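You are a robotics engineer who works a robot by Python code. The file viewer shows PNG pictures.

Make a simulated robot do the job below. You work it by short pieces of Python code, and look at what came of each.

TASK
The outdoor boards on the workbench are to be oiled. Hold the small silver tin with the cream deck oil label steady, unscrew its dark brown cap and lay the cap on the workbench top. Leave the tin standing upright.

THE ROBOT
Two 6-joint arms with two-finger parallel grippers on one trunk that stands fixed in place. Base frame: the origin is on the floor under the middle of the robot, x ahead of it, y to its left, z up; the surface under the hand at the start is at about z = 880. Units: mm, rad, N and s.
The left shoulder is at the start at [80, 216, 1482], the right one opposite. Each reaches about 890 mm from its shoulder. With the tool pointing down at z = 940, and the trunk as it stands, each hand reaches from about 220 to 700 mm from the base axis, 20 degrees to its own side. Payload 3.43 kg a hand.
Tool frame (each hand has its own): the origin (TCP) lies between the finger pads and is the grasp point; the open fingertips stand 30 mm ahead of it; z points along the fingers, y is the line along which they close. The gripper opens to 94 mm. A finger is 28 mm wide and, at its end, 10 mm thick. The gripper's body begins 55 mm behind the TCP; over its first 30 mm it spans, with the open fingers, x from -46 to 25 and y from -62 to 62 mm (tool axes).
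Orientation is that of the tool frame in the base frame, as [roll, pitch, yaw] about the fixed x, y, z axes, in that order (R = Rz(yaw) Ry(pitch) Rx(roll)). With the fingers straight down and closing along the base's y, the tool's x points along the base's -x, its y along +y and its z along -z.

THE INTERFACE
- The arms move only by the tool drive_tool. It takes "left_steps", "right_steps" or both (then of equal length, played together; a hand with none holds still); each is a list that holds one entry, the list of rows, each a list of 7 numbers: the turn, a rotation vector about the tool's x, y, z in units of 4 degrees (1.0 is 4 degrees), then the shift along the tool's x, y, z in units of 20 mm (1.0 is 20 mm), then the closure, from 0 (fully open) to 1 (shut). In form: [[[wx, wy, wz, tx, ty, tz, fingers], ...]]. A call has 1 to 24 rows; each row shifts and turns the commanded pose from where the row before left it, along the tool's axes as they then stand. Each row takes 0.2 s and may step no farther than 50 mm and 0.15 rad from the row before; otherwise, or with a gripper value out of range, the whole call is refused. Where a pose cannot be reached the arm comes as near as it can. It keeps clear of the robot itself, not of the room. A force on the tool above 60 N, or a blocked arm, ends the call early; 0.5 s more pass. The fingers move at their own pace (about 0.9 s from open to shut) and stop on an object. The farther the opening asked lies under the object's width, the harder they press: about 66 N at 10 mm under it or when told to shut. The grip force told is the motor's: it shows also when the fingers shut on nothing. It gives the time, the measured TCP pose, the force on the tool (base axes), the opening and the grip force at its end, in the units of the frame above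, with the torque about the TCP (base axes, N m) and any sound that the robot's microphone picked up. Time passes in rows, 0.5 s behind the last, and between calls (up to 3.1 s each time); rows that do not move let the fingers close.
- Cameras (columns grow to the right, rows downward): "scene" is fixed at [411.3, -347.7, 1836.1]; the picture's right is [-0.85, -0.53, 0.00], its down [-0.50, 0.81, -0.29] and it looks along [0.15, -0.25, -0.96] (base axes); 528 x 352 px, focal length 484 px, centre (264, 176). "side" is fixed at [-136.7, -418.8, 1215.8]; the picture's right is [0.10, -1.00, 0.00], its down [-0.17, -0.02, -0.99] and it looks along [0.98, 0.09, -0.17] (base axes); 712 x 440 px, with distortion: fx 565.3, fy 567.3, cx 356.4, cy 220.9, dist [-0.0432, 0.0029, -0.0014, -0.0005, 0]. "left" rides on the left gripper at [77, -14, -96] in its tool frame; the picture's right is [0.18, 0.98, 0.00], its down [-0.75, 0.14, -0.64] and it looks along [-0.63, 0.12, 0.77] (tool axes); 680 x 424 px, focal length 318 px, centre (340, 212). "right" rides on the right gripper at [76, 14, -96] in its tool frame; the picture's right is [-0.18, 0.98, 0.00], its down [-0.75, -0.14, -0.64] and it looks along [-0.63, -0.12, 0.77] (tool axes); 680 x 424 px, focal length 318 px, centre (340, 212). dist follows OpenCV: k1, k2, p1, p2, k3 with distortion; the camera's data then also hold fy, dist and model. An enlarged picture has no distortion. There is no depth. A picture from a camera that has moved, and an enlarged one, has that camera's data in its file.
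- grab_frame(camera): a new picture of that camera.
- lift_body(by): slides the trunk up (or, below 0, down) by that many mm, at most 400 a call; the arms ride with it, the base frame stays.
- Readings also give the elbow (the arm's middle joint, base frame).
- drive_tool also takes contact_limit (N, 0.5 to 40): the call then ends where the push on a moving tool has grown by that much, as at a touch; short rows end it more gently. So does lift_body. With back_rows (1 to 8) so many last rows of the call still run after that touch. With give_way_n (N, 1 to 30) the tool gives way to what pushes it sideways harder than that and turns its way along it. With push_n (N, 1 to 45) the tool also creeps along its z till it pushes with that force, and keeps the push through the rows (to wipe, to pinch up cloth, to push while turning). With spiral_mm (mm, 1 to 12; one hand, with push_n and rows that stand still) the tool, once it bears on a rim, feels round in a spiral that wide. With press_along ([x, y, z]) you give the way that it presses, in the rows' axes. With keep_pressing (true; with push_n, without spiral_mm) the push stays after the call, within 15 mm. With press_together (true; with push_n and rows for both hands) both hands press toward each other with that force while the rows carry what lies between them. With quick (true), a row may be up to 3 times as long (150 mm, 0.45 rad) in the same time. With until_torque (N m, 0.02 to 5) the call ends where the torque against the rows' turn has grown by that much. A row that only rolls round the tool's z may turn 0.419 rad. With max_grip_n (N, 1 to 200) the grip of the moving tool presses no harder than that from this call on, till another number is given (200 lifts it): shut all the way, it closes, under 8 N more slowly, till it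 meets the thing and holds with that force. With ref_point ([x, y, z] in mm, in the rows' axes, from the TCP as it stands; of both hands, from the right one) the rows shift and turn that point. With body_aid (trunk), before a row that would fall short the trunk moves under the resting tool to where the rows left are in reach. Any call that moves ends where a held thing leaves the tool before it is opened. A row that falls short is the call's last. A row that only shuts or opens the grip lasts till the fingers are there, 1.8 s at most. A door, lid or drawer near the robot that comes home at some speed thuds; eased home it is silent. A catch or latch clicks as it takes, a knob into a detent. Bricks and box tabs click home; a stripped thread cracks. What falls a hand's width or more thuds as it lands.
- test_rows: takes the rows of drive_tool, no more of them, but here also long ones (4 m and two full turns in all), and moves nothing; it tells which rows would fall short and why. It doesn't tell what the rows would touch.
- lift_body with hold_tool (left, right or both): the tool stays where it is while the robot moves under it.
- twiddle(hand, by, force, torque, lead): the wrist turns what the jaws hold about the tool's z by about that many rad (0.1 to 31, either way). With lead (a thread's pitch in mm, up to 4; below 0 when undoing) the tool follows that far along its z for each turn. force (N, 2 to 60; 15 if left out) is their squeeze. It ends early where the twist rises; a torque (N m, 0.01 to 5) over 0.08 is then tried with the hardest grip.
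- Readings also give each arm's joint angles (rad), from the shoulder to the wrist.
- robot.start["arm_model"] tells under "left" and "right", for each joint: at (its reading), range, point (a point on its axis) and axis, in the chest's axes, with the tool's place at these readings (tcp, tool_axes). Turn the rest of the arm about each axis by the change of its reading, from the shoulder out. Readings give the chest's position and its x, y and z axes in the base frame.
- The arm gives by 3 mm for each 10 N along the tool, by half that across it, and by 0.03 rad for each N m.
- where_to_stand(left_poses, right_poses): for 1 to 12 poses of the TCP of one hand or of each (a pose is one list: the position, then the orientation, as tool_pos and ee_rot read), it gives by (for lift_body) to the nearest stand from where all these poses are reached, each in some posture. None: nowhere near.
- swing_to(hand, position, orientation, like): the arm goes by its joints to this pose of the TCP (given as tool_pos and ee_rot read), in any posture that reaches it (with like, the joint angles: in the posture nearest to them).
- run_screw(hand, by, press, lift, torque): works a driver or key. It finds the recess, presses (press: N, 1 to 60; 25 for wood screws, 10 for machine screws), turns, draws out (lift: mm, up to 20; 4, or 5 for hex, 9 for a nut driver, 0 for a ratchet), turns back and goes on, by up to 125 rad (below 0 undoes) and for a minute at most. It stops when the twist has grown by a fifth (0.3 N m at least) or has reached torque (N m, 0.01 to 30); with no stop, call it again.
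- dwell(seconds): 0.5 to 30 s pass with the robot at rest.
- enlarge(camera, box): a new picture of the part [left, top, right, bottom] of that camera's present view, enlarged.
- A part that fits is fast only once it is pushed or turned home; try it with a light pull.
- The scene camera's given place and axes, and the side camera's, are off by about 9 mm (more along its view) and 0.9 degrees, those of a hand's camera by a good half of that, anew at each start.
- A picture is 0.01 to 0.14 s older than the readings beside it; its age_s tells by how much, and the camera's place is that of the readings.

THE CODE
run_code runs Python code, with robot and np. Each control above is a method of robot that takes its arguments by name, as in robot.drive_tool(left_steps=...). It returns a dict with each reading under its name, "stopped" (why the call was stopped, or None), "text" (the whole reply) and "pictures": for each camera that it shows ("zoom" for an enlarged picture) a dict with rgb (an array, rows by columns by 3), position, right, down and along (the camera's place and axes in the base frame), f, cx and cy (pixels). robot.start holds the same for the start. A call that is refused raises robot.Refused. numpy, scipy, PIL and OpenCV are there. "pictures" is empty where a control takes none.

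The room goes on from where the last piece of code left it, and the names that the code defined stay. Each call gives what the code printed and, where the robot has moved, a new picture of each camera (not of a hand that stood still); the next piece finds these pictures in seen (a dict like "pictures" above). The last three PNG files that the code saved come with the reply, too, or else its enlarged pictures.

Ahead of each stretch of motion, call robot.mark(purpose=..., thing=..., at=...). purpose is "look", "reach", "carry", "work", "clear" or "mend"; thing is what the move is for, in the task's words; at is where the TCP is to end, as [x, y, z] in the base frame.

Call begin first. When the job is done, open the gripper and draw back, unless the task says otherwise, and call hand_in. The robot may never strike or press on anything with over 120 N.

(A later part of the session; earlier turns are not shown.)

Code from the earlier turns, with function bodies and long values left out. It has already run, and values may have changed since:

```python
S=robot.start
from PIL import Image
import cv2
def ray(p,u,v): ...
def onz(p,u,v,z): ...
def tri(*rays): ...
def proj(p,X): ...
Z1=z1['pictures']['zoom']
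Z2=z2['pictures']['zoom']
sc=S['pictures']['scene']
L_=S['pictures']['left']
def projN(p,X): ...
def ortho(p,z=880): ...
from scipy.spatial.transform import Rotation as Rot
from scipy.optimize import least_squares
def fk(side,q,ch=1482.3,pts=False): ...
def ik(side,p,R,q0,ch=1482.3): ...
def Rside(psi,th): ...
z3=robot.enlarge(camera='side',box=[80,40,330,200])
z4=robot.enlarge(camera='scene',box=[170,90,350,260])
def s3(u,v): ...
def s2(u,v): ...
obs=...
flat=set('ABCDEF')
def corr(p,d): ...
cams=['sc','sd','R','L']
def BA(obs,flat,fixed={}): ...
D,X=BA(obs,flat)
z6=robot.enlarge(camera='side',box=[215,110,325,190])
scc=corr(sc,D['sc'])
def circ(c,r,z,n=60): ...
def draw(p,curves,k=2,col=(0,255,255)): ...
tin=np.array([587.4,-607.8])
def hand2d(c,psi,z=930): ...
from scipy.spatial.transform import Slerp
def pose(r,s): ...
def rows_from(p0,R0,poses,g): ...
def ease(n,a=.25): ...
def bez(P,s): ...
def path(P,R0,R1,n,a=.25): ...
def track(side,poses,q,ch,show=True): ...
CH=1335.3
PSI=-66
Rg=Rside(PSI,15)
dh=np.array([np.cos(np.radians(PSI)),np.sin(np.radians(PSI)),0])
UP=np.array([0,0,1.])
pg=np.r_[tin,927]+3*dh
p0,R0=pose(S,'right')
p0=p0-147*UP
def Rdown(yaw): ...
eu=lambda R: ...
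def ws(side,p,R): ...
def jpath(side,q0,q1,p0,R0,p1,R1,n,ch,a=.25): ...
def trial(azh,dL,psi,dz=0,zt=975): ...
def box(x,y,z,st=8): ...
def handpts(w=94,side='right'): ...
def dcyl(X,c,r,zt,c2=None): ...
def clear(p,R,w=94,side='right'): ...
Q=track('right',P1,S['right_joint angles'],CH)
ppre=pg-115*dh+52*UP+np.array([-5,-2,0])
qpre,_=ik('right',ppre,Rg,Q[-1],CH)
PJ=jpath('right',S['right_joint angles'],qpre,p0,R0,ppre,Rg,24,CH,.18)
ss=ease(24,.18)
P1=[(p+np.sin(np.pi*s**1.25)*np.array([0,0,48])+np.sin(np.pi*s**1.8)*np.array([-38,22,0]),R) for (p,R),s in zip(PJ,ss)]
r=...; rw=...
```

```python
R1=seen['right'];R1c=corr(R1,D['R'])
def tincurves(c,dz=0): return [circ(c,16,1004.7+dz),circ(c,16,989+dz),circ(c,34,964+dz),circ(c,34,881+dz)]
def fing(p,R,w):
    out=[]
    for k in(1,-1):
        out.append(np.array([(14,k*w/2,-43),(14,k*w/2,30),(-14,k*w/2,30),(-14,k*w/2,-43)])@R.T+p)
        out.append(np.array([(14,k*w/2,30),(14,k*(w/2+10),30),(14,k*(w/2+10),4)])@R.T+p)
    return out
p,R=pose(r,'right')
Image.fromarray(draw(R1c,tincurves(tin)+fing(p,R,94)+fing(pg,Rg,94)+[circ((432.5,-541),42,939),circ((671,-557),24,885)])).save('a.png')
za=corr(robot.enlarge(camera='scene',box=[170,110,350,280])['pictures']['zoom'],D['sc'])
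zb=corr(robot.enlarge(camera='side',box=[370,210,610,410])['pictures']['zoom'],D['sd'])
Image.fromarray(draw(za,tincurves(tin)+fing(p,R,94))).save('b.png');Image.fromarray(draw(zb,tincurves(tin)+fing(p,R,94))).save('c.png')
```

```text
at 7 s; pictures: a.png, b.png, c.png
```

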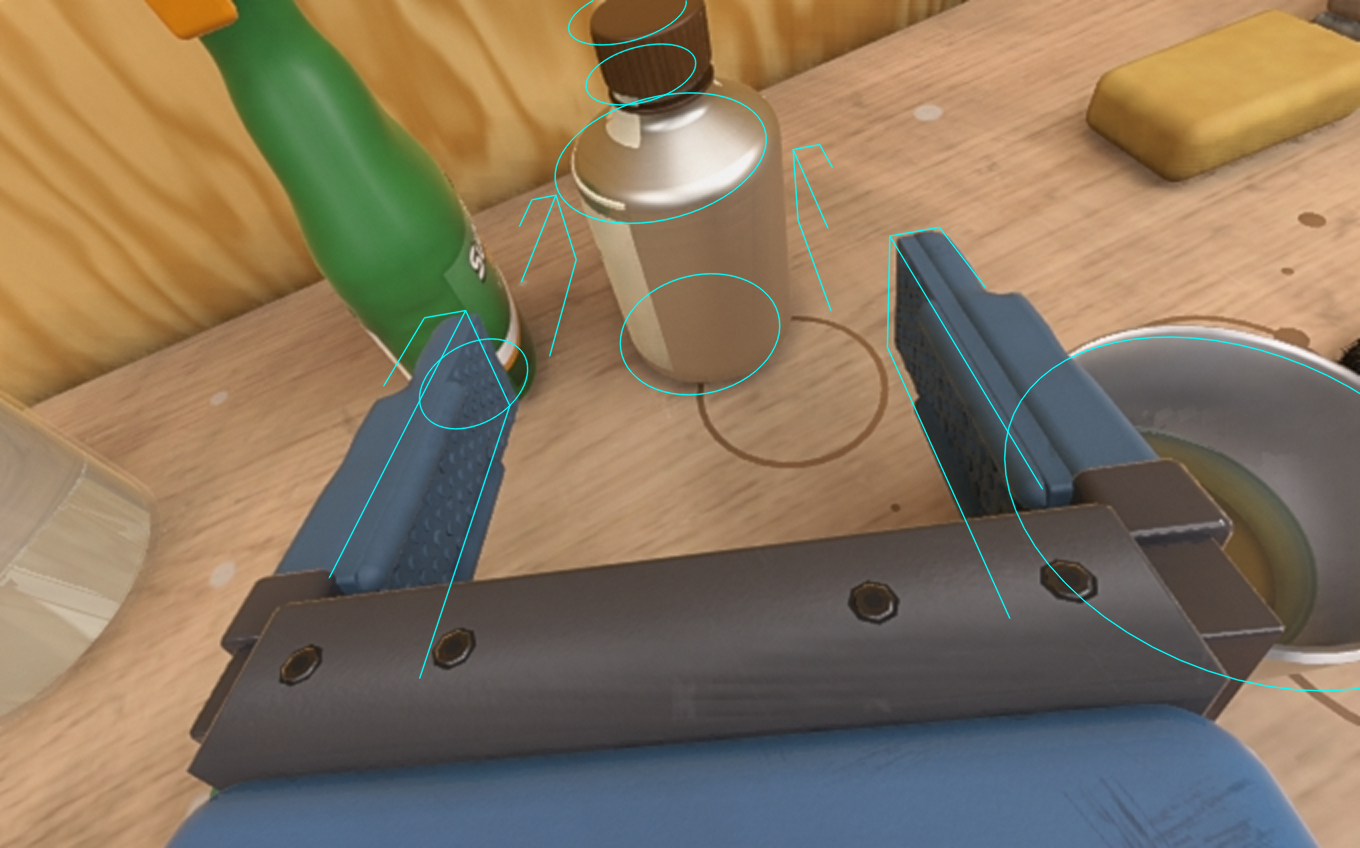

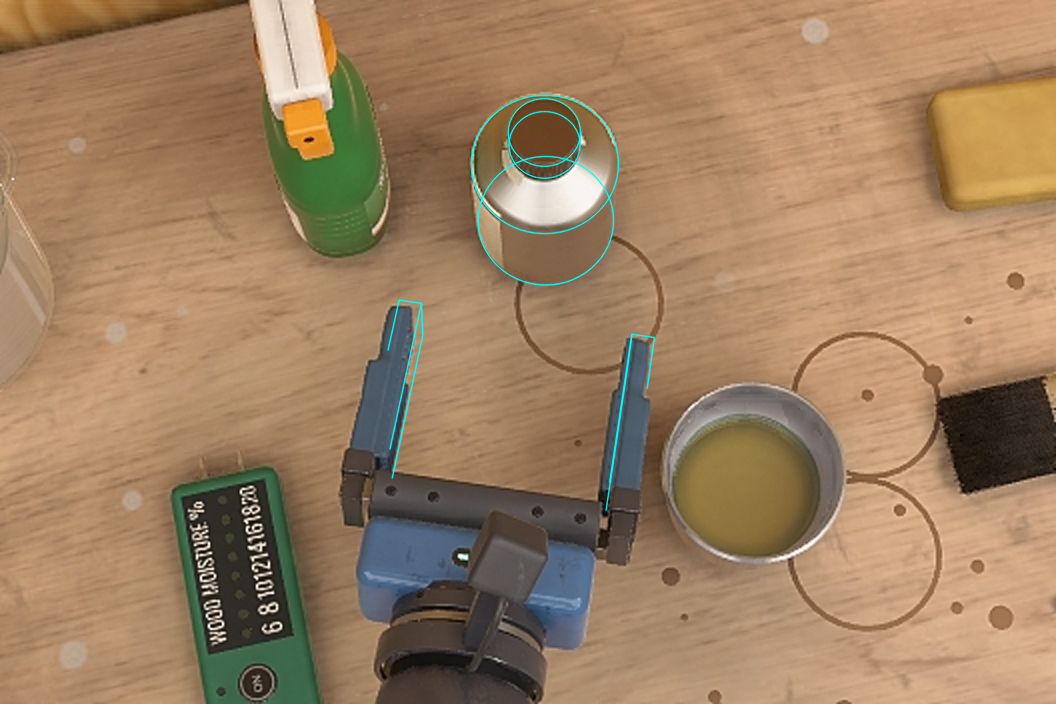

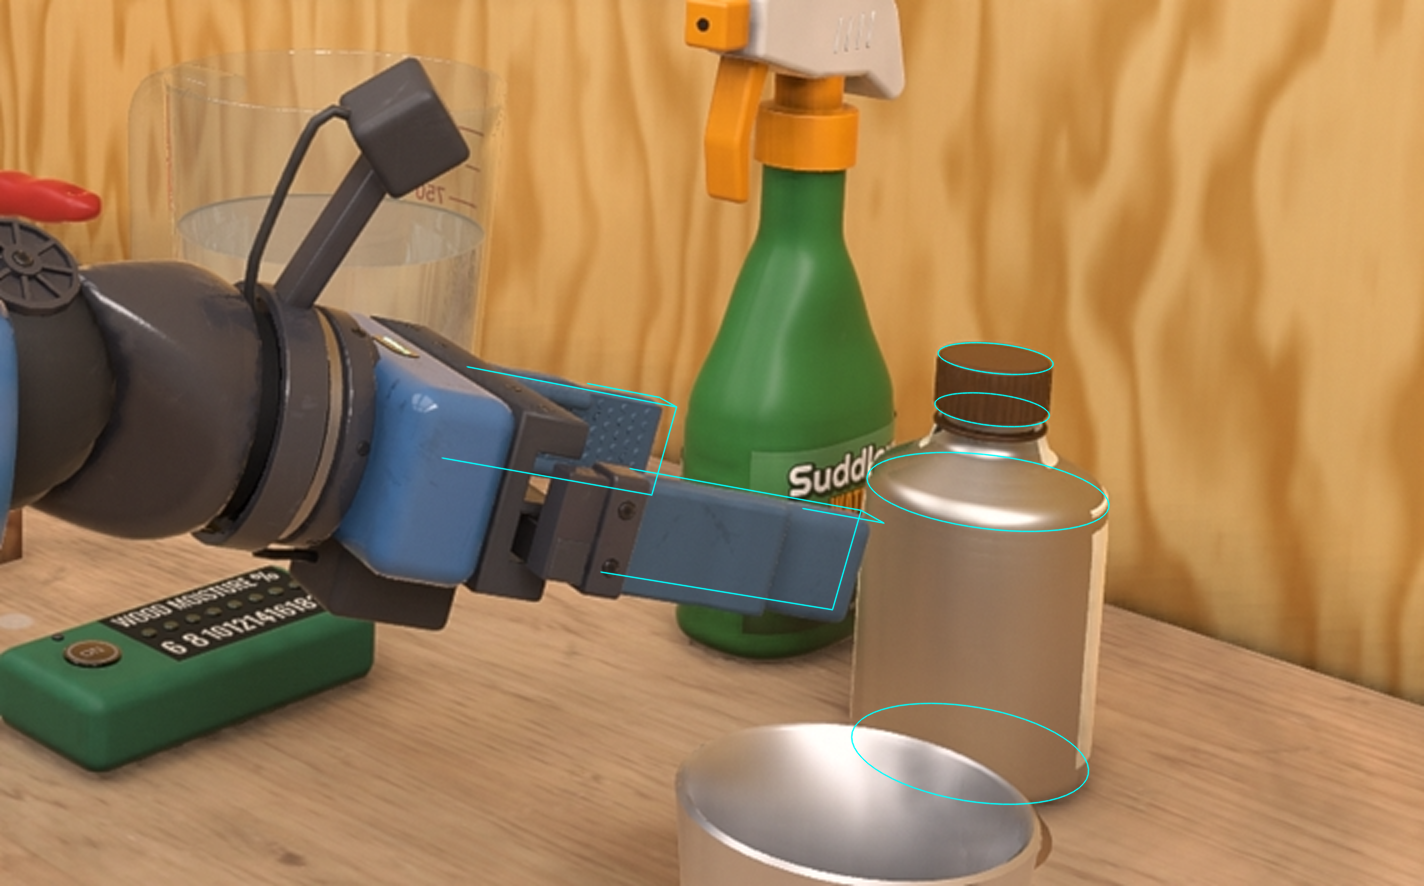

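```python
L1=seen['left'];r1=r
h=lambda u,v:((u+.5)/2,(v+.5)/2)
obs['D'].append(('R',R1,h(222,574)));obs['F'].append(('R',R1,h(927,113)))
obs['G']=[('R',R1,h(219,398)),('sc',sc,s3(454,434))];obs['H']=[('R',R1,h(1311,219)),('sc',sc,s3(1229,548))]
obs['I']=[('R',R1,h(895,507)),('sc',z4['pictures']['zoom'],h(577,525))]
obs['A'].append(('L',L1,(87,224.5)));obs['E'].append(('L',L1,(152.5,101)));obs['w1'].append(('L',L1,(290,209.5)))
flat|=set('GHI')
print(onz(R1c,*h(1311,219),878),onz(scc,*s3(1229,548),878),onz(scc,*s3(1134,533),878))
obs['H']=[('R',R1,h(1311,219)),('sc',sc,s3(1134,533))]
za0=robot.enlarge(camera='scene',box=[170,110,350,280])['pictures']['zoom'];Z6=z6['pictures']['zoom'];Z3=z3['pictures']['zoom']
zb0=robot.enlarge(camera='side',box=[370,210,610,410])['pictures']['zoom']
# screws: index 0..3 from tool -y to +y
tobs=[('R',R1,pose(r1,'right'),[h(301,664),h(454,647),h(873,601),h(1069,580)]),
('sc',za0,pose(r1,'right'),[h(391,490),h(433,496),h(538,511),h(581,518)]),
('sd',Z6,pose(S,'right'),[h(972,67),h(835,66),h(502,64),h(366,63)]),
('sd',Z3,pose(S,'left'),[h(451,419),h(384,419),h(218,418),h(151,417)]),
('L',L_,pose(S,'left'),[(190,314),(284.5,322.5),(490,341.5),(565.5,347.5)])]
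def BA2():
    names=list(obs);X0=[tri(*[ray(p,*uv) for c,p,uv in obs[n]])[0] for n in names]
    def f(x):
        D=x[:24].reshape(4,6);zb=x[24];sx,sa,sb,sz=x[25:29];X=x[29:].reshape(-1,3);r=[]
        for i,c in enumerate(cams): r+=list(D[i]/((1 if i<2 else .55)*np.array([5,5,8,.009,.009,.009])))
        r+=[(zb-880)/4,(sx-13)/5,(sz+66)/2]
        for n,Xn in zip(names,X):
            for c,p,uv in obs[n]: r+=list((proj(corr(p,D[cams.index(c)]),Xn)-uv)/(p['f']/(700 if c in('sc','sd') else 280)))
            if n in flat:r.append((Xn[2]-zb)/.3)
        for c,p,(T,F),uvs in tobs:
            for y,uv in zip((-sa,-sb,sb,sa),uvs): r+=list((proj(corr(p,D[cams.index(c)]),T+F@[sx,y,sz])-uv)/(p['f']/(500 if c in('sc','sd') else 200)))
        return np.array(r)
    s=least_squares(f,np.r_[np.zeros(24),880,13,43,24,-66,np.ravel(X0)],x_scale='jac')
    print('cost',2*s.cost,len(s.fun)-len(s.x),'bench',s.x[24],s.x[25:29])
    return dict(zip(cams,s.x[:24].reshape(4,6))),dict(zip(names,s.x[29:].reshape(-1,3)))
D,X=BA2()
for k in D:print(k,D[k])
for k in X:print(k,X[k])
tin=X['cap'][:2].copy();dz=X['cap'][2]-1004.7
p,R=pose(r,'right');pg=np.r_[tin,927+dz]+3*dh
Image.fromarray(draw(corr(R1,D['R']),tincurves(tin,dz)+fing(p,R,94)+fing(pg,Rg,94))).save('a.png')
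Image.fromarray(draw(corr(za0,D['sc']),tincurves(tin,dz)+fing(p,R,94)+[hand2d(tin,PSI)])).save('b.png');Image.fromarray(draw(corr(zb0,D['sd']),tincurves(tin,dz)+fing(p,R,94))).save('c.png')
```

```text
[ 369.367 -714.577  878.   ] [ 312.79  -733.952  878.   ] [ 372.741 -708.338  878.   ]
cost 288.31967036386504 91 bench 882.8465222650469 [ 25.911  38.674  21.226 -66.3  ]
sc [-5.325  3.88  -3.775 -0.001 -0.002 -0.015]
sd [ 1.216 -3.01  -0.292 -0.003  0.001 -0.008]
R [-1.668  1.851 -6.911 -0.003 -0.01   0.007]
L [-5.631 -1.703 -7.96  -0.002 -0.001  0.007]
A [ 818.779 -257.606  882.815]
B [ 655.373 -310.069  882.841]
C [ 675.312 -384.54   882.846]
D [ 731.402 -447.835  882.877]
E [ 678.531 -170.594  882.869]
F [ 523.283 -772.271  882.794]
cap [ 584.426 -610.415 1008.536]
cup [ 428.597 -544.787  942.943]
noz [ 642.566 -529.835 1096.28 ]
p1 [ 711.747 -304.064  901.189]
p2 [ 666.889 -259.358  901.12 ]
w1 [748.143 -61.357 902.136]
w2 [ 527.495 -266.872  902.76 ]
G [ 806.262 -517.376  882.853]
H [ 371.267 -710.159  882.679]
I [ 499.51  -538.946  883.059]
at 7 s; pictures: a.png, b.png, c.png
```

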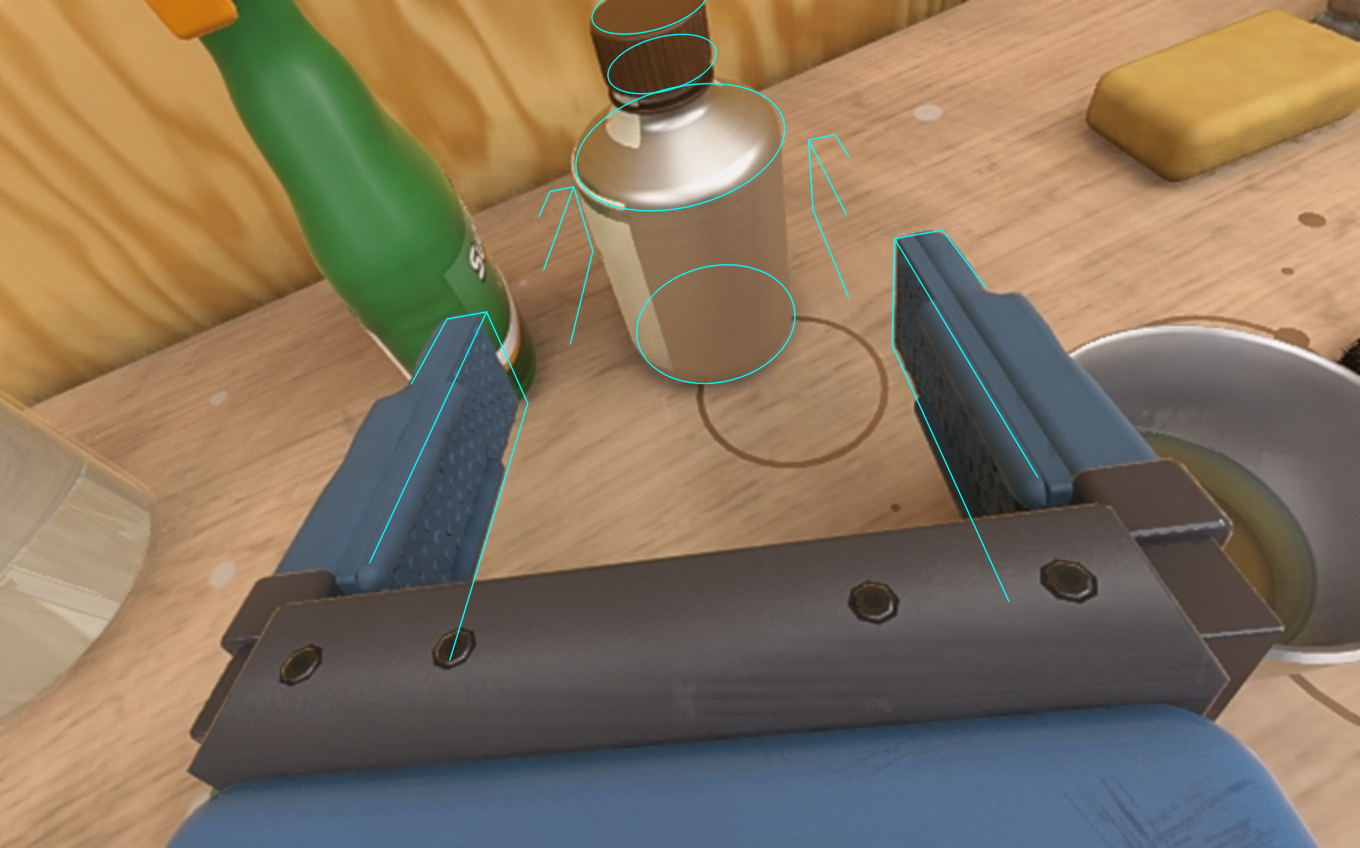

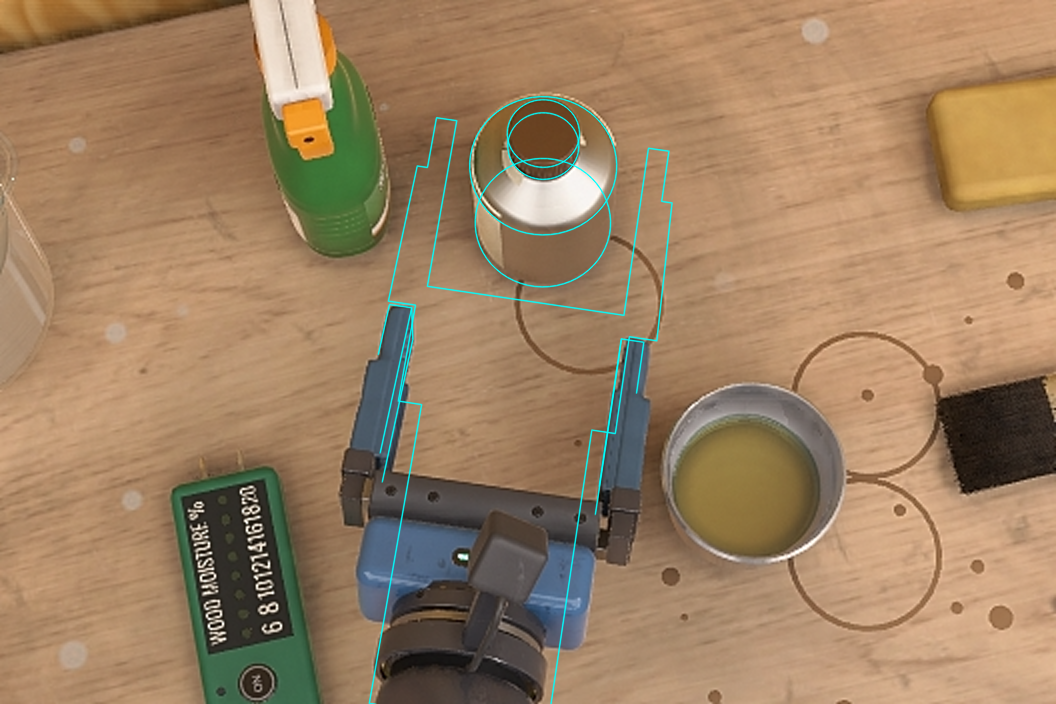

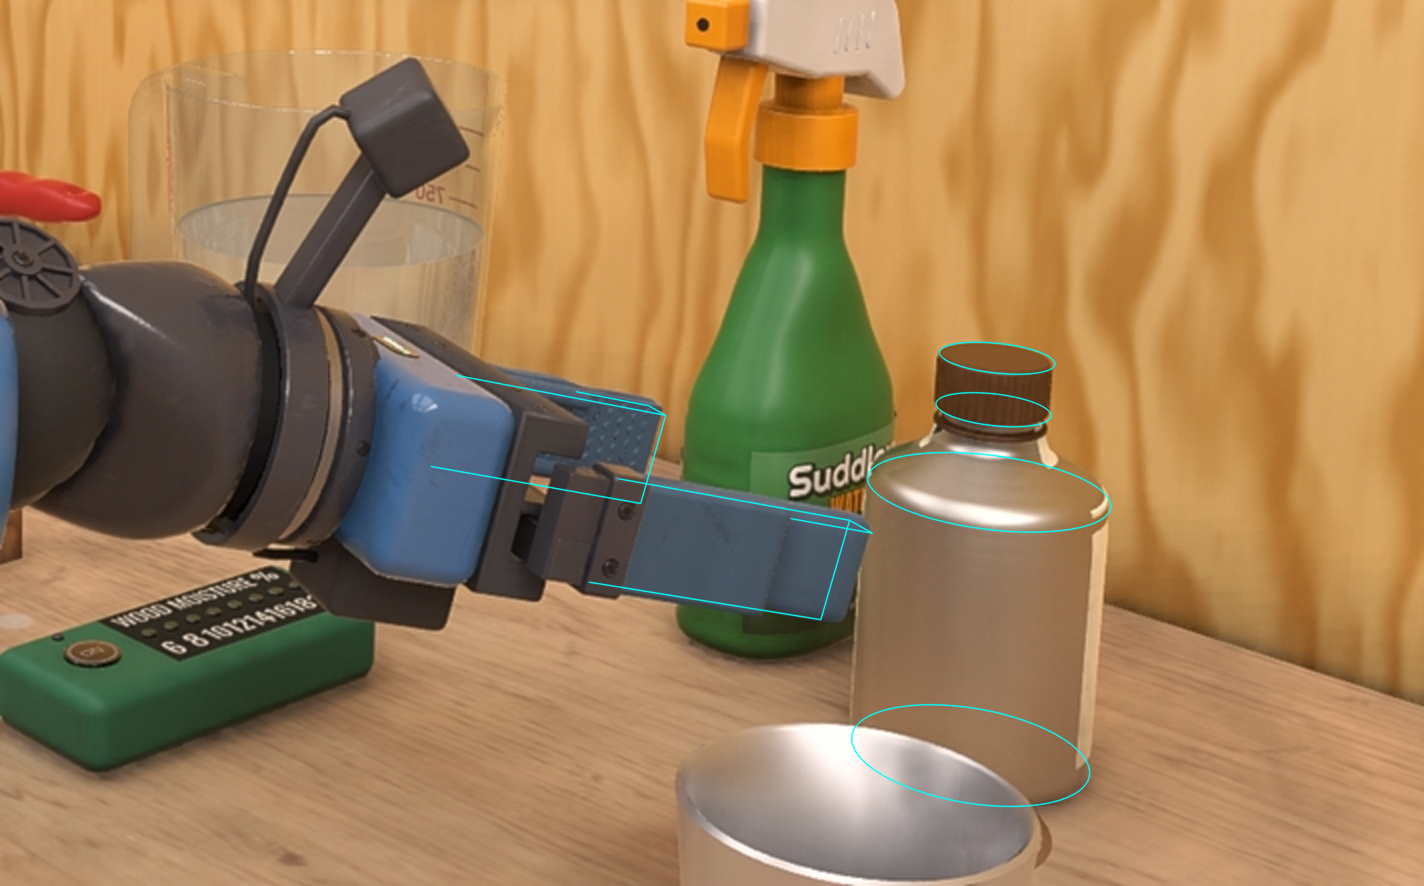

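```python
tin=np.array([584.0,-610.5]);pg=np.r_[tin,929.5]+3*dh
p,R=pose(r,'right')
P2=path([p,pg-55*dh+18*UP+np.array([-1,-.5,0]),pg],R,Rg,11,.35)
r=robot.drive_tool(right_steps=rows_from(p,R,P2,0));print(r['text'])
p,R=pose(r,'right');print(p-pg,Rot.from_matrix(R@Rg.T).as_rotvec())
z=robot.enlarge(camera='scene',box=[190,110,340,250]);Image.fromarray(z['pictures']['zoom']['rgb']).resize((1056,704),Image.LANCZOS).save('a.png')
```

```text
t: 10.1
left_tool_pos: [649.2, -31.2, 1014.6]
left_ee_rot: [3.141, -0.001, -3.139]
left_wrist_force: [-0.2, -0.3, -1.0]
left_moment: [-0.01, 0.0, 0.08]
left_width: 94.0
left_grasp_force: 0.0
left_joint angles: [-0.407, 0.916, 0.0, 1.014, 0.0, -1.93, 0.408]
left_elbow: [364.4, 91.8, 1142.8]
right_tool_pos: [586.3, -613.1, 930.4]
right_ee_rot: [3.132, -1.305, -1.144]
right_wrist_force: [-0.6, 0.0, 0.0]
right_moment: [-0.01, 0.03, 0.03]
right_width: 94.1
right_grasp_force: 0.0
right_joint angles: [0.469, 0.351, 0.0, 1.265, -1.124, -0.742, -1.941]
right_elbow: [223.5, -289.0, 1007.4]
right joints allow a turn about the tool's z of: [4.887, -1.047]
trunk travel left (down, up): [-666.0, 174.0]
chest position: [1.0, 0.7, 1335.2]
chest axes: [[1.0, 0.0, -0.0004], [0.0, 1.0, 0.0001], [0.0004, -0.0001, 1.0]]
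[1.08  0.141 0.9  ] [ 0.003  0.004 -0.001]
at 10 s; pictures: scene, right, side, a.png
```

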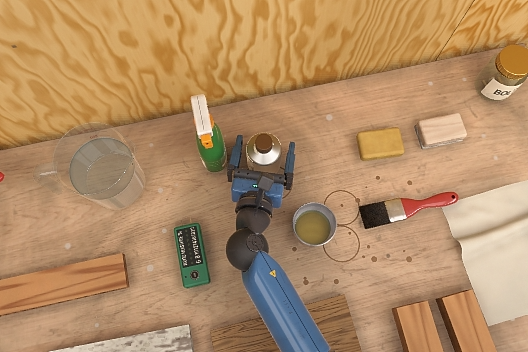

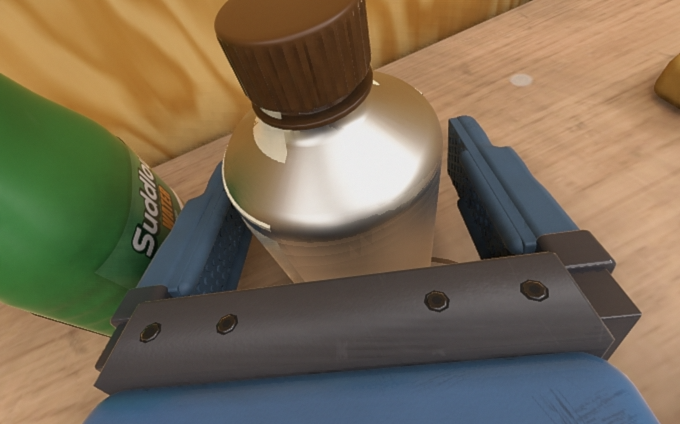

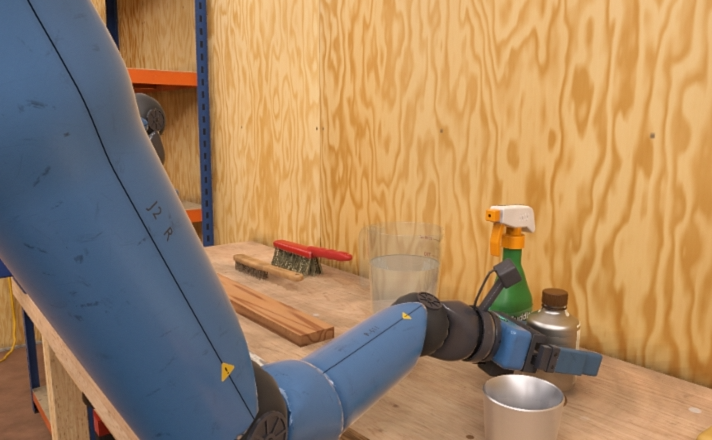

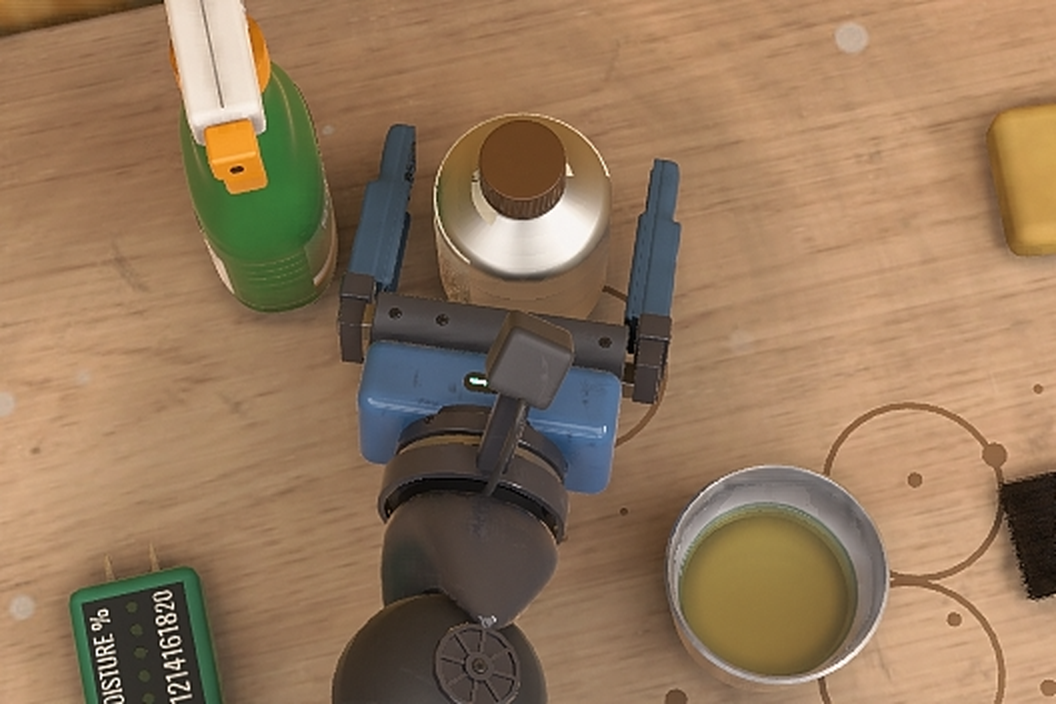

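```python
R2=seen['right'];r2=r
r=robot.drive_tool(right_steps=[[[0,0,0,0,0,0,1]]],max_grip_n=55);print(r['text']);rG=r
for rr in(S,r1,r2,r):
    T,F=fk('right',rr['right_joint angles'],rr['chest position'][2]);p,R=pose(rr,'right');print(p-T,Rot.from_matrix(R@F.T).as_rotvec())
```

```text
t: 11.2
left_tool_pos: [648.8, -31.0, 1015.0]
left_ee_rot: [3.141, -0.001, -3.139]
left_wrist_force: [-0.5, 0.0, -0.9]
left_mean force: [-0.03, 0.25, -0.07]
left_moment: [0.0, 0.01, 0.01]
left_width: 94.0
left_grasp_force: 0.1
left_joint angles: [-0.407, 0.916, 0.0, 1.014, 0.0, -1.93, 0.408]
left_elbow: [364.4, 91.8, 1142.8]
right_tool_pos: [586.1, -613.2, 930.9]
right_ee_rot: [-3.121, -1.305, -1.173]
right_wrist_force: [0.1, 0.3, 1.5]
right_mean force: [-0.28, -0.12, 0.03]
right_moment: [0.03, -0.12, 0.01]
right_width: 70.3
right_grasp_force: 39.0
right_joint angles: [0.471, 0.351, 0.0, 1.265, -1.119, -0.74, -1.939]
right_elbow: [223.5, -289.0, 1007.4]
right joints allow a turn about the tool's z of: [4.887, -1.047]
trunk travel left (down, up): [-666.0, 174.0]
chest position: [0.4, 1.1, 1335.2]
chest axes: [[1.0, 0.0, 0.0001], [0.0, 1.0, -0.0002], [-0.0001, 0.0002, 1.0]]
[-0.042  1.237  0.116] [ 0.002 -0.002  0.001]
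[-0.167  0.382 -0.934] [-0.001  0.001 -0.003]
[-0.641 -0.439 -1.034] [ 0.003  0.004 -0.002]
[-0.572  0.1   -0.056] [ 0.002  0.001 -0.001]
at 11 s; pictures: scene, right, side
```

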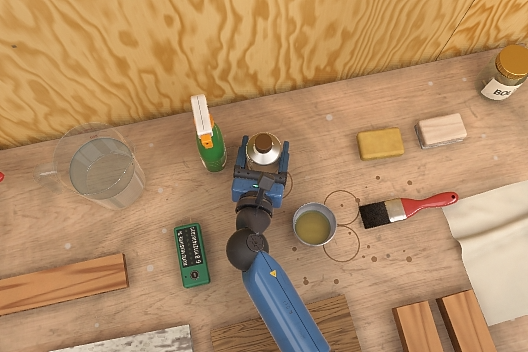

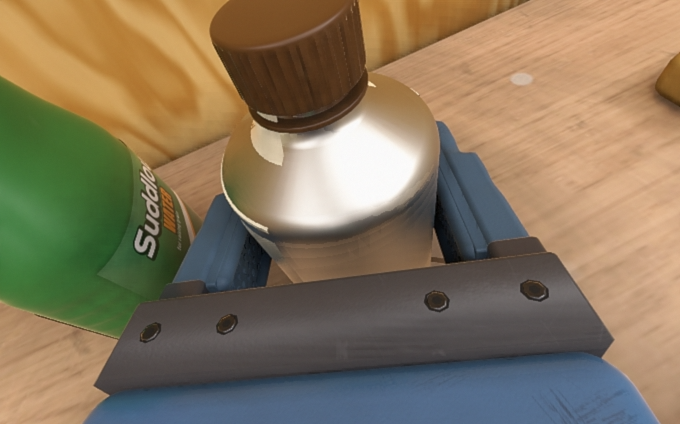

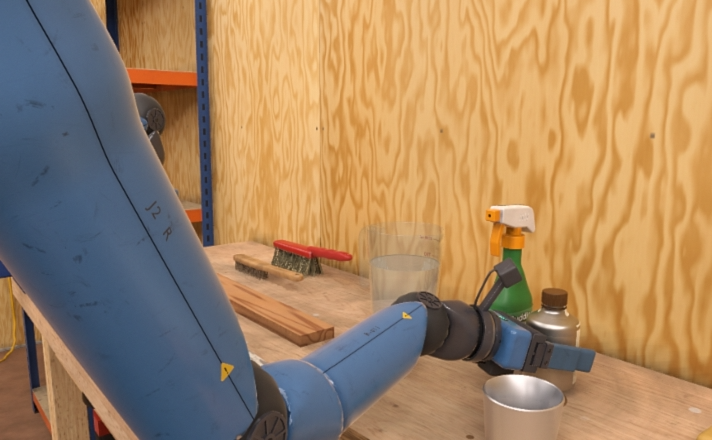

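```python
from scipy.spatial import cKDTree
azh=-.76;hold=np.array([79.5,215.7])+655*np.array([np.cos(azh),np.sin(azh)])
pR,RR0=pose(r,'right');pL,RL0=pose(r,'left');pG,RG=pR.copy(),RR0.copy()
Rz=lambda a:Rot.from_rotvec([0,0,a]).as_matrix()
capT=RR0.T@(np.r_[585,-610,1007.5]-pR);print('cap in tool',capT)
Rh=Rz(np.radians(24))@RR0;ZC=1060.;ph=np.r_[hold,ZC]-Rh@capT
PR=path([pR,pR+62*UP-5*dh,pR+58*UP-150*dh,ph+np.array([-20,-130,3]),ph],RR0,Rh,21,.3)
sl=Slerp([0,1],Rot.from_matrix([RR0,Rh]));sm=lambda s:(lambda t:t*t*(3-2*t))(np.clip(s,0,1))
PR=[(p,sl(sm((s-.3)/.7)).as_matrix()) for (p,_),s in zip(PR,ease(21,.3))];PR+=[PR[-1]]*3
yaw0=r['left_ee_rot'][2];yaw1=yaw0-3.2
az0=np.arctan2(pL[1]-215.7,pL[0]-79.5);d0=np.hypot(pL[1]-215.7,pL[0]-79.5)
PL=[]
for i,(s,sy) in enumerate(zip(ease(24,.3),ease(24,.1))):
    t=sm((i+1)/17);a=az0+(azh-az0)*s**1.6;d=d0+(655-d0)*t
    PL.append((np.array([79.5+d*np.cos(a),215.7+d*np.sin(a),pL[2]+(ZC+46-pL[2])*t]),Rdown(yaw0-3.2*sy)))
gL=np.minimum(1,np.arange(1,25)/10)*(1-54/94)
QR=track('right',PR,r['right_joint angles'],CH,False);QL=track('left',PL,r['left_joint angles'],CH,False)
tinpts=(np.vstack([circ((585,-610),rad,z,16) for rad,z in[(16,1007.5),(16,990),(34,967),(34,925),(34,881)]])-pR)@RR0
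for (a,A),(b,B),g,q1,q2 in zip(PR,PL,gL,QR,QL):
    HL=cKDTree(handpts(94*(1-g),'left')@B.T+b);TP=tinpts@A.T+a
    print(np.round(a),np.round(b),clear(a,A,71),'hh',round(HL.query(handpts(71)@A.T+a)[0].min()),'lt',round(HL.query(TP)[0].min()),'tin-meter',round(dcyl(TP,(572,-347),32,908,(630,-405))),round(q2[5],2))
print(QR[-1],QL[-1])
rwR=rows_from(pR,RR0,PR,1);rwL=rows_from(pL,RL0,PL,gL)
print(np.linalg.norm(np.array(rwL[0])[:,:3],axis=1).max()*np.radians(4),np.linalg.norm(np.array(rwR[0])[:,3:6],axis=1).max()*20)
print(robot.test_rows(right_steps=rwR,left_steps=rwL)['text'])
```

```text
cap in tool [ 73.023  -0.707 -23.369]
[ 586. -613.  932.] [ 649.  -31. 1016.] {'spray': 25, 'cup': 19, 'tin': -2, 'meter': 52, 'jug': 178, 'z': 24} hh 308 lt 489 tin-meter 144 -1.93
[ 586. -612.  936.] [ 650.  -32. 1018.] {'spray': 25, 'cup': 19, 'tin': -2, 'meter': 55, 'jug': 178, 'z': 28} hh 308 lt 491 tin-meter 143 -1.93
[ 585. -611.  942.] [ 651.  -33. 1023.] {'spray': 25, 'cup': 18, 'tin': -2, 'meter': 59, 'jug': 178, 'z': 34} hh 308 lt 488 tin-meter 142 -1.94
[ 583. -606.  950.] [ 652.  -36. 1028.] {'spray': 25, 'cup': 18, 'tin': -2, 'meter': 62, 'jug': 178, 'z': 41} hh 305 lt 483 tin-meter 138 -1.94
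[ 580. -598.  958.] [ 653.  -39. 1034.] {'spray': 24, 'cup': 19, 'tin': -2, 'meter': 62, 'jug': 177, 'z': 50} hh 296 lt 472 tin-meter 131 -1.94
[ 575. -585.  966.] [ 654.  -45. 1041.] {'spray': 23, 'cup': 20, 'tin': -1, 'meter': 63, 'jug': 177, 'z': 58} hh 283 lt 452 tin-meter 120 -1.95
[ 569. -566.  973.] [ 653.  -52. 1049.] {'spray': 21, 'cup': 23, 'tin': 0, 'meter': 63, 'jug': 174, 'z': 65} hh 262 lt 426 tin-meter 105 -1.95
[ 562. -543.  979.] [ 652.  -61. 1056.] {'spray': 22, 'cup': 27, 'tin': 13, 'meter': 61, 'jug': 171, 'z': 70} hh 235 lt 397 tin-meter 88 -1.96
[ 556. -518.  982.] [ 651.  -72. 1065.] {'spray': 23, 'cup': 39, 'tin': 33, 'meter': 56, 'jug': 167, 'z': 74} hh 209 lt 367 tin-meter 71 -1.96
[ 551. -490.  985.] [ 648.  -83. 1072.] {'spray': 38, 'cup': 47, 'tin': 56, 'meter': 52, 'jug': 165, 'z': 76} hh 188 lt 335 tin-meter 56 -1.96
[ 547. -461.  986.] [ 645.  -96. 1080.] {'spray': 64, 'cup': 56, 'tin': 81, 'meter': 51, 'jug': 162, 'z': 78} hh 170 lt 303 tin-meter 43 -1.96
[ 544. -431.  986.] [ 640. -109. 1087.] {'spray': 94, 'cup': 71, 'tin': 107, 'meter': 52, 'jug': 161, 'z': 78} hh 158 lt 272 tin-meter 31 -1.96
[ 542. -400.  986.] [ 635. -123. 1093.] {'spray': 124, 'cup': 91, 'tin': 134, 'meter': 53, 'jug': 163, 'z': 78} hh 147 lt 240 tin-meter 29 -1.96
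[ 543. -368.  986.] [ 628. -137. 1098.] {'spray': 146, 'cup': 116, 'tin': 162, 'meter': 60, 'jug': 170, 'z': 78} hh 135 lt 202 tin-meter 28 -1.96
[ 545. -335.  986.] [ 620. -152. 1103.] {'spray': 167, 'cup': 144, 'tin': 192, 'meter': 59, 'jug': 180, 'z': 77} hh 110 lt 157 tin-meter 28 -1.96
[ 547. -306.  985.] [ 610. -167. 1105.] {'spray': 187, 'cup': 170, 'tin': 219, 'meter': 58, 'jug': 192, 'z': 77} hh 83 lt 115 tin-meter 27 -1.96
[ 550. -282.  984.] [ 600. -182. 1106.] {'spray': 205, 'cup': 193, 'tin': 242, 'meter': 58, 'jug': 203, 'z': 76} hh 62 lt 77 tin-meter 27 -1.96
[ 553. -263.  984.] [ 589. -196. 1106.] {'spray': 221, 'cup': 211, 'tin': 260, 'meter': 59, 'jug': 213, 'z': 76} hh 51 lt 43 tin-meter 35 -1.96
[ 555. -249.  984.] [ 579. -208. 1106.] {'spray': 232, 'cup': 225, 'tin': 274, 'meter': 62, 'jug': 220, 'z': 75} hh 44 lt 20 tin-meter 45 -1.96
[ 556. -241.  983.] [ 570. -218. 1106.] {'spray': 239, 'cup': 233, 'tin': 282, 'meter': 64, 'jug': 225, 'z': 75} hh 31 lt 16 tin-meter 51 -1.96
[ 557. -238.  983.] [ 563. -226. 1106.] {'spray': 242, 'cup': 235, 'tin': 285, 'meter': 65, 'jug': 226, 'z': 75} hh 27 lt 17 tin-meter 54 -1.96
[ 557. -238.  983.] [ 558. -231. 1106.] {'spray': 242, 'cup': 235, 'tin': 285, 'meter': 65, 'jug': 226, 'z': 75} hh 26 lt 18 tin-meter 54 -1.96
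[ 557. -238.  983.] [ 555. -234. 1106.] {'spray': 242, 'cup': 235, 'tin': 285, 'meter': 65, 'jug': 226, 'z': 75} hh 26 lt 19 tin-meter 54 -1.96
[ 557. -238.  983.] [ 554. -236. 1106.] {'spray': 242, 'cup': 235, 'tin': 285, 'meter': 65, 'jug': 226, 'z': 75} hh 26 lt 20 tin-meter 54 -1.96
[-0.321 -0.007  0.     1.899 -1.126 -1.193 -2.044] [-0.76   1.161  0.     0.8    0.    -1.962 -2.437]
0.14769230769230837 32.65001877237351
every row is in reach
at 11 s; pictures: scene, side
```

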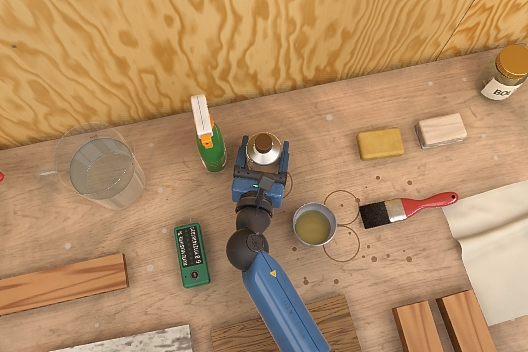

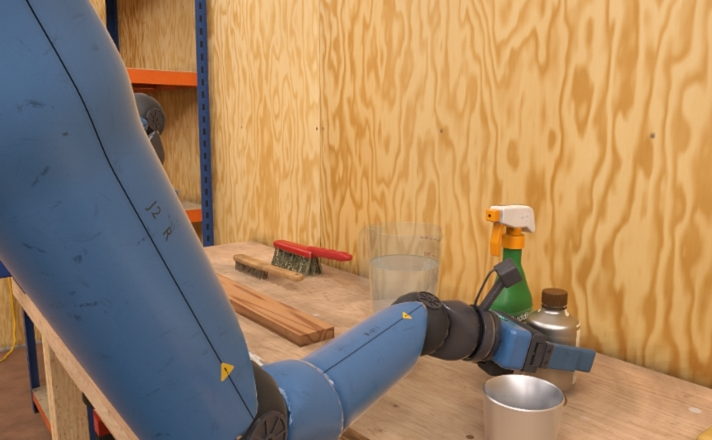

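```python
R3=seen['right'] if 'right' in seen else None
robot.mark(purpose='carry',thing='small silver deck oil tin',at=[float(v) for v in ph])
r=robot.drive_tool(right_steps=rwR,left_steps=rwL);print(r['text'])
for s,(a,A) in(('right',PR[-1]),('left',PL[-1])):
    p,R=pose(r,s);print(p-a,Rot.from_matrix(R@A.T).as_rotvec())
z=robot.enlarge(camera='side',box=[190,170,350,350]);Image.fromarray(z['pictures']['zoom']['rgb']).resize((1424,886),Image.LANCZOS).save('a.png')
```

```text
t: 13.4
left_tool_pos: [650.1, -71.9, 1065.1]
left_ee_rot: [-3.138, -0.002, 1.975]
left_wrist_force: [0.8, 0.9, 0.2]
left_moment: [-0.02, 0.04, 0.03]
left_width: 53.8
left_grasp_force: 0.0
left_joint angles: [-0.466, 1.042, 0.0, 0.918, 0.0, -1.965, -0.7]
left_elbow: [377.2, 64.8, 1186.6]
right_tool_pos: [553.9, -515.9, 982.3]
right_ee_rot: [-3.117, -1.305, -1.146]
right_wrist_force: [-1.3, 1.8, -0.7]
right_moment: [0.0, 0.0, -0.01]
right_width: 57.0
right_grasp_force: 0.1
right_joint angles: [0.305, 0.152, 0.0, 1.703, -1.014, -0.976, -2.129]
right_elbow: [165.3, -243.1, 980.2]
left joints allow a turn about the tool's z of: [2.269, -3.665]
right joints allow a turn about the tool's z of: [5.061, -0.873]
trunk travel left (down, up): [-666.0, 174.0]
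chest position: [0.3, 0.9, 1335.2]
chest axes: [[1.0, 0.0, 0.0002], [0.0, 1.0, 0.0], [-0.0002, 0.0, 1.0]]
stopped in row 10 (right hand): the held thing left the tool; the commanded pose is now the measured one
[  -2.674 -277.881   -1.1  ] [ 0.001 -0.001 -0.388]
[ 95.832 163.644 -40.9  ] [0.004 0.002 2.031]
at 13 s; pictures: scene, right, left, side, a.png
```

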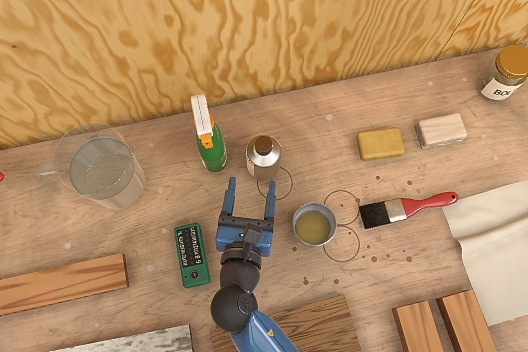

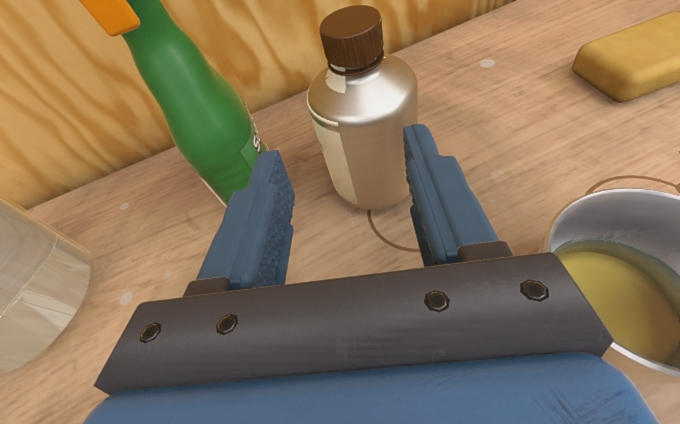

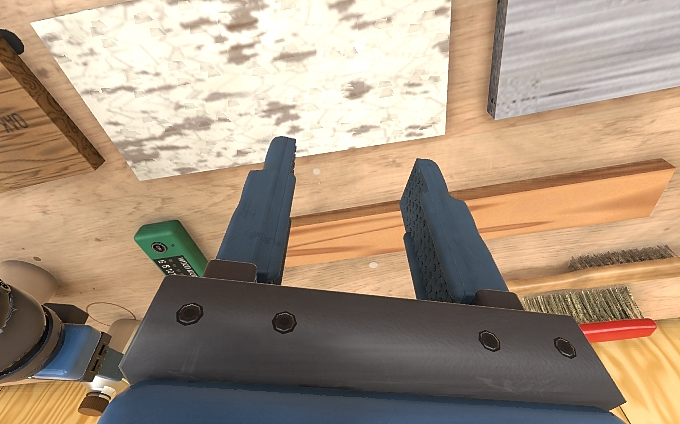

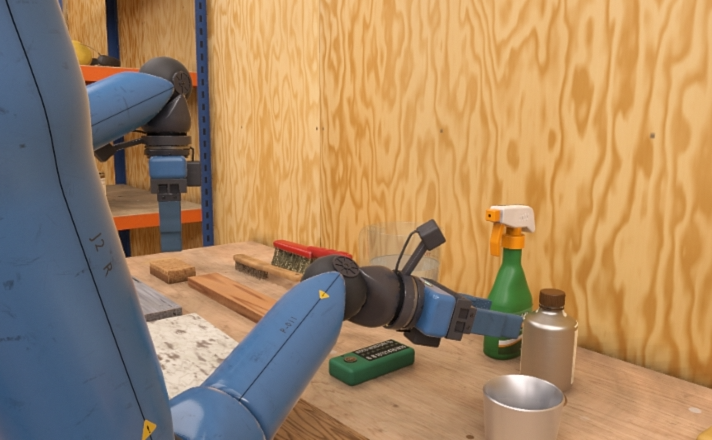

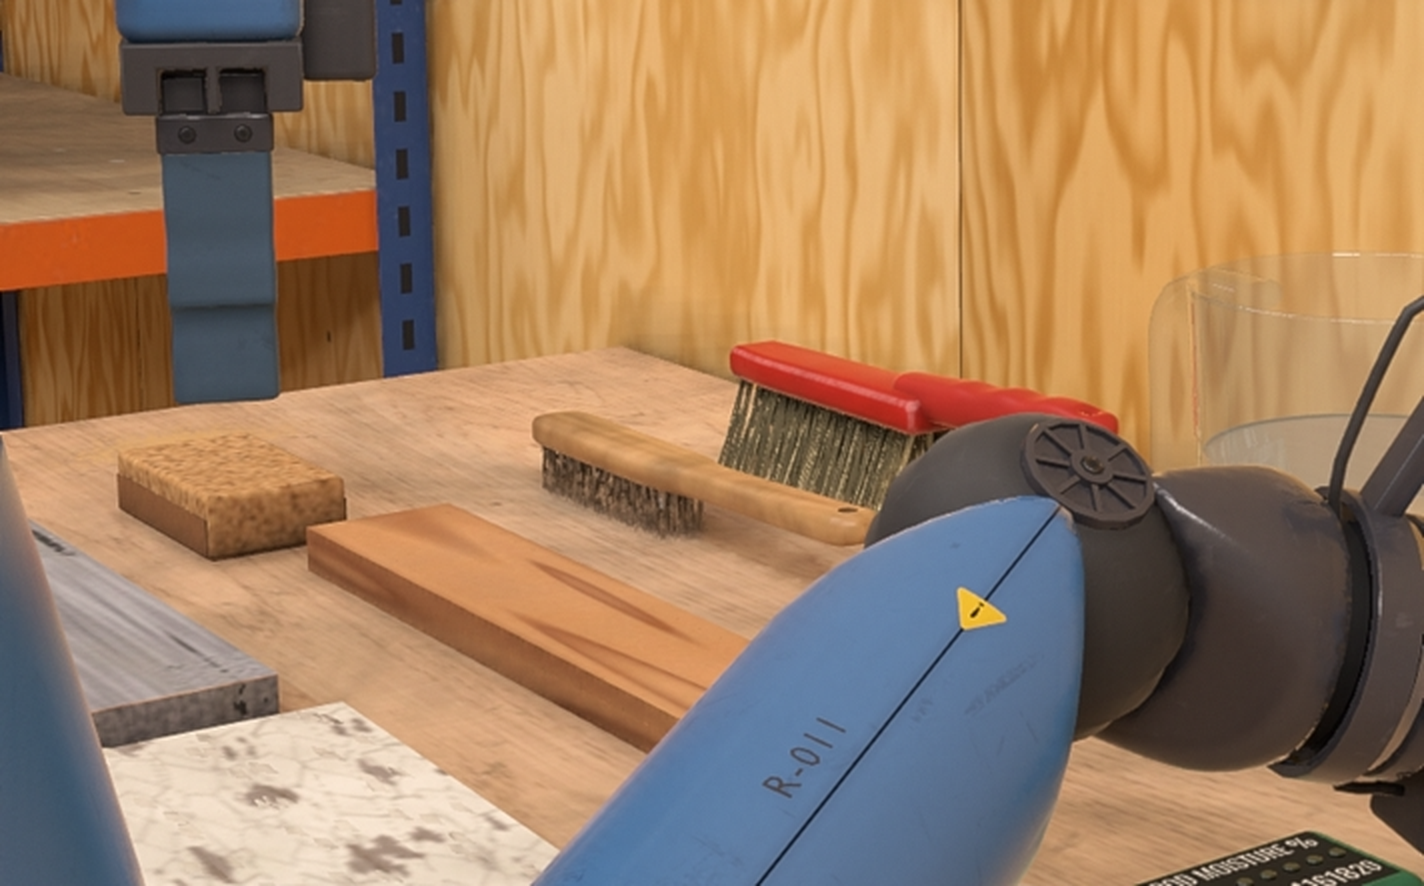

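```python
za=robot.enlarge(camera='scene',box=[220,115,308,205])['pictures']['zoom']
zb=robot.enlarge(camera='side',box=[480,270,630,420])['pictures']['zoom']
R4=seen['right']
Image.fromarray(np.vstack([np.hstack([Z1['rgb'],za['rgb']])])).resize((1584,528),Image.LANCZOS).save('a.png')
Image.fromarray(np.hstack([Z2['rgb'],zb['rgb']])).save('b.png')
Image.fromarray(draw(corr(R4,D['R']),tincurves(X['cap'][:2],dz))).save('c.png')
def shift(a,b,c,hw):
    u,v=map(int,c);T=a[v-hw:v+hw,u-hw:u+hw];m=cv2.matchTemplate(b,T,cv2.TM_CCOEFF_NORMED);_,s,_,l=cv2.minMaxLoc(m);return np.array([l[0]+hw-u,l[1]+hw-v]),s
s1=shift(Z1['rgb'],za['rgb'],(264,115),45);s2_=shift(Z2['rgb'],zb['rgb'],(353,85),45);print(s1,s2_)
c0=tri(ray(corr(Z1,D['sc']),264,105),ray(corr(Z2,D['sd']),353.5,63.5))
c1=tri(ray(corr(za,D['sc']),*(s1[0]+[264,105])),ray(corr(zb,D['sd']),*(s2_[0]+[353.5,63.5])));print(c0,c1)
print(np.array(rwR[0])[:4])
```

```text
(array([-1,  8]), 0.973493218421936) (array([-8,  1]), 0.9791746139526367)
(array([ 584.402, -610.58 , 1008.543]), [np.float64(0.691602922743266), np.float64(0.6916029227433289)]) (array([ 582.654, -606.84 , 1008.495]), [np.float64(0.8166283400133376), np.float64(0.8166283400132659)])
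[[ 0.     0.     0.     0.062 -0.    -0.024  1.   ]
 [ 0.     0.     0.     0.176 -0.001 -0.083  1.   ]
 [ 0.     0.     0.     0.261 -0.003 -0.177  1.   ]
 [ 0.     0.     0.     0.3   -0.007 -0.322  1.   ]]
at 15 s; pictures: a.png, b.png, c.png
```

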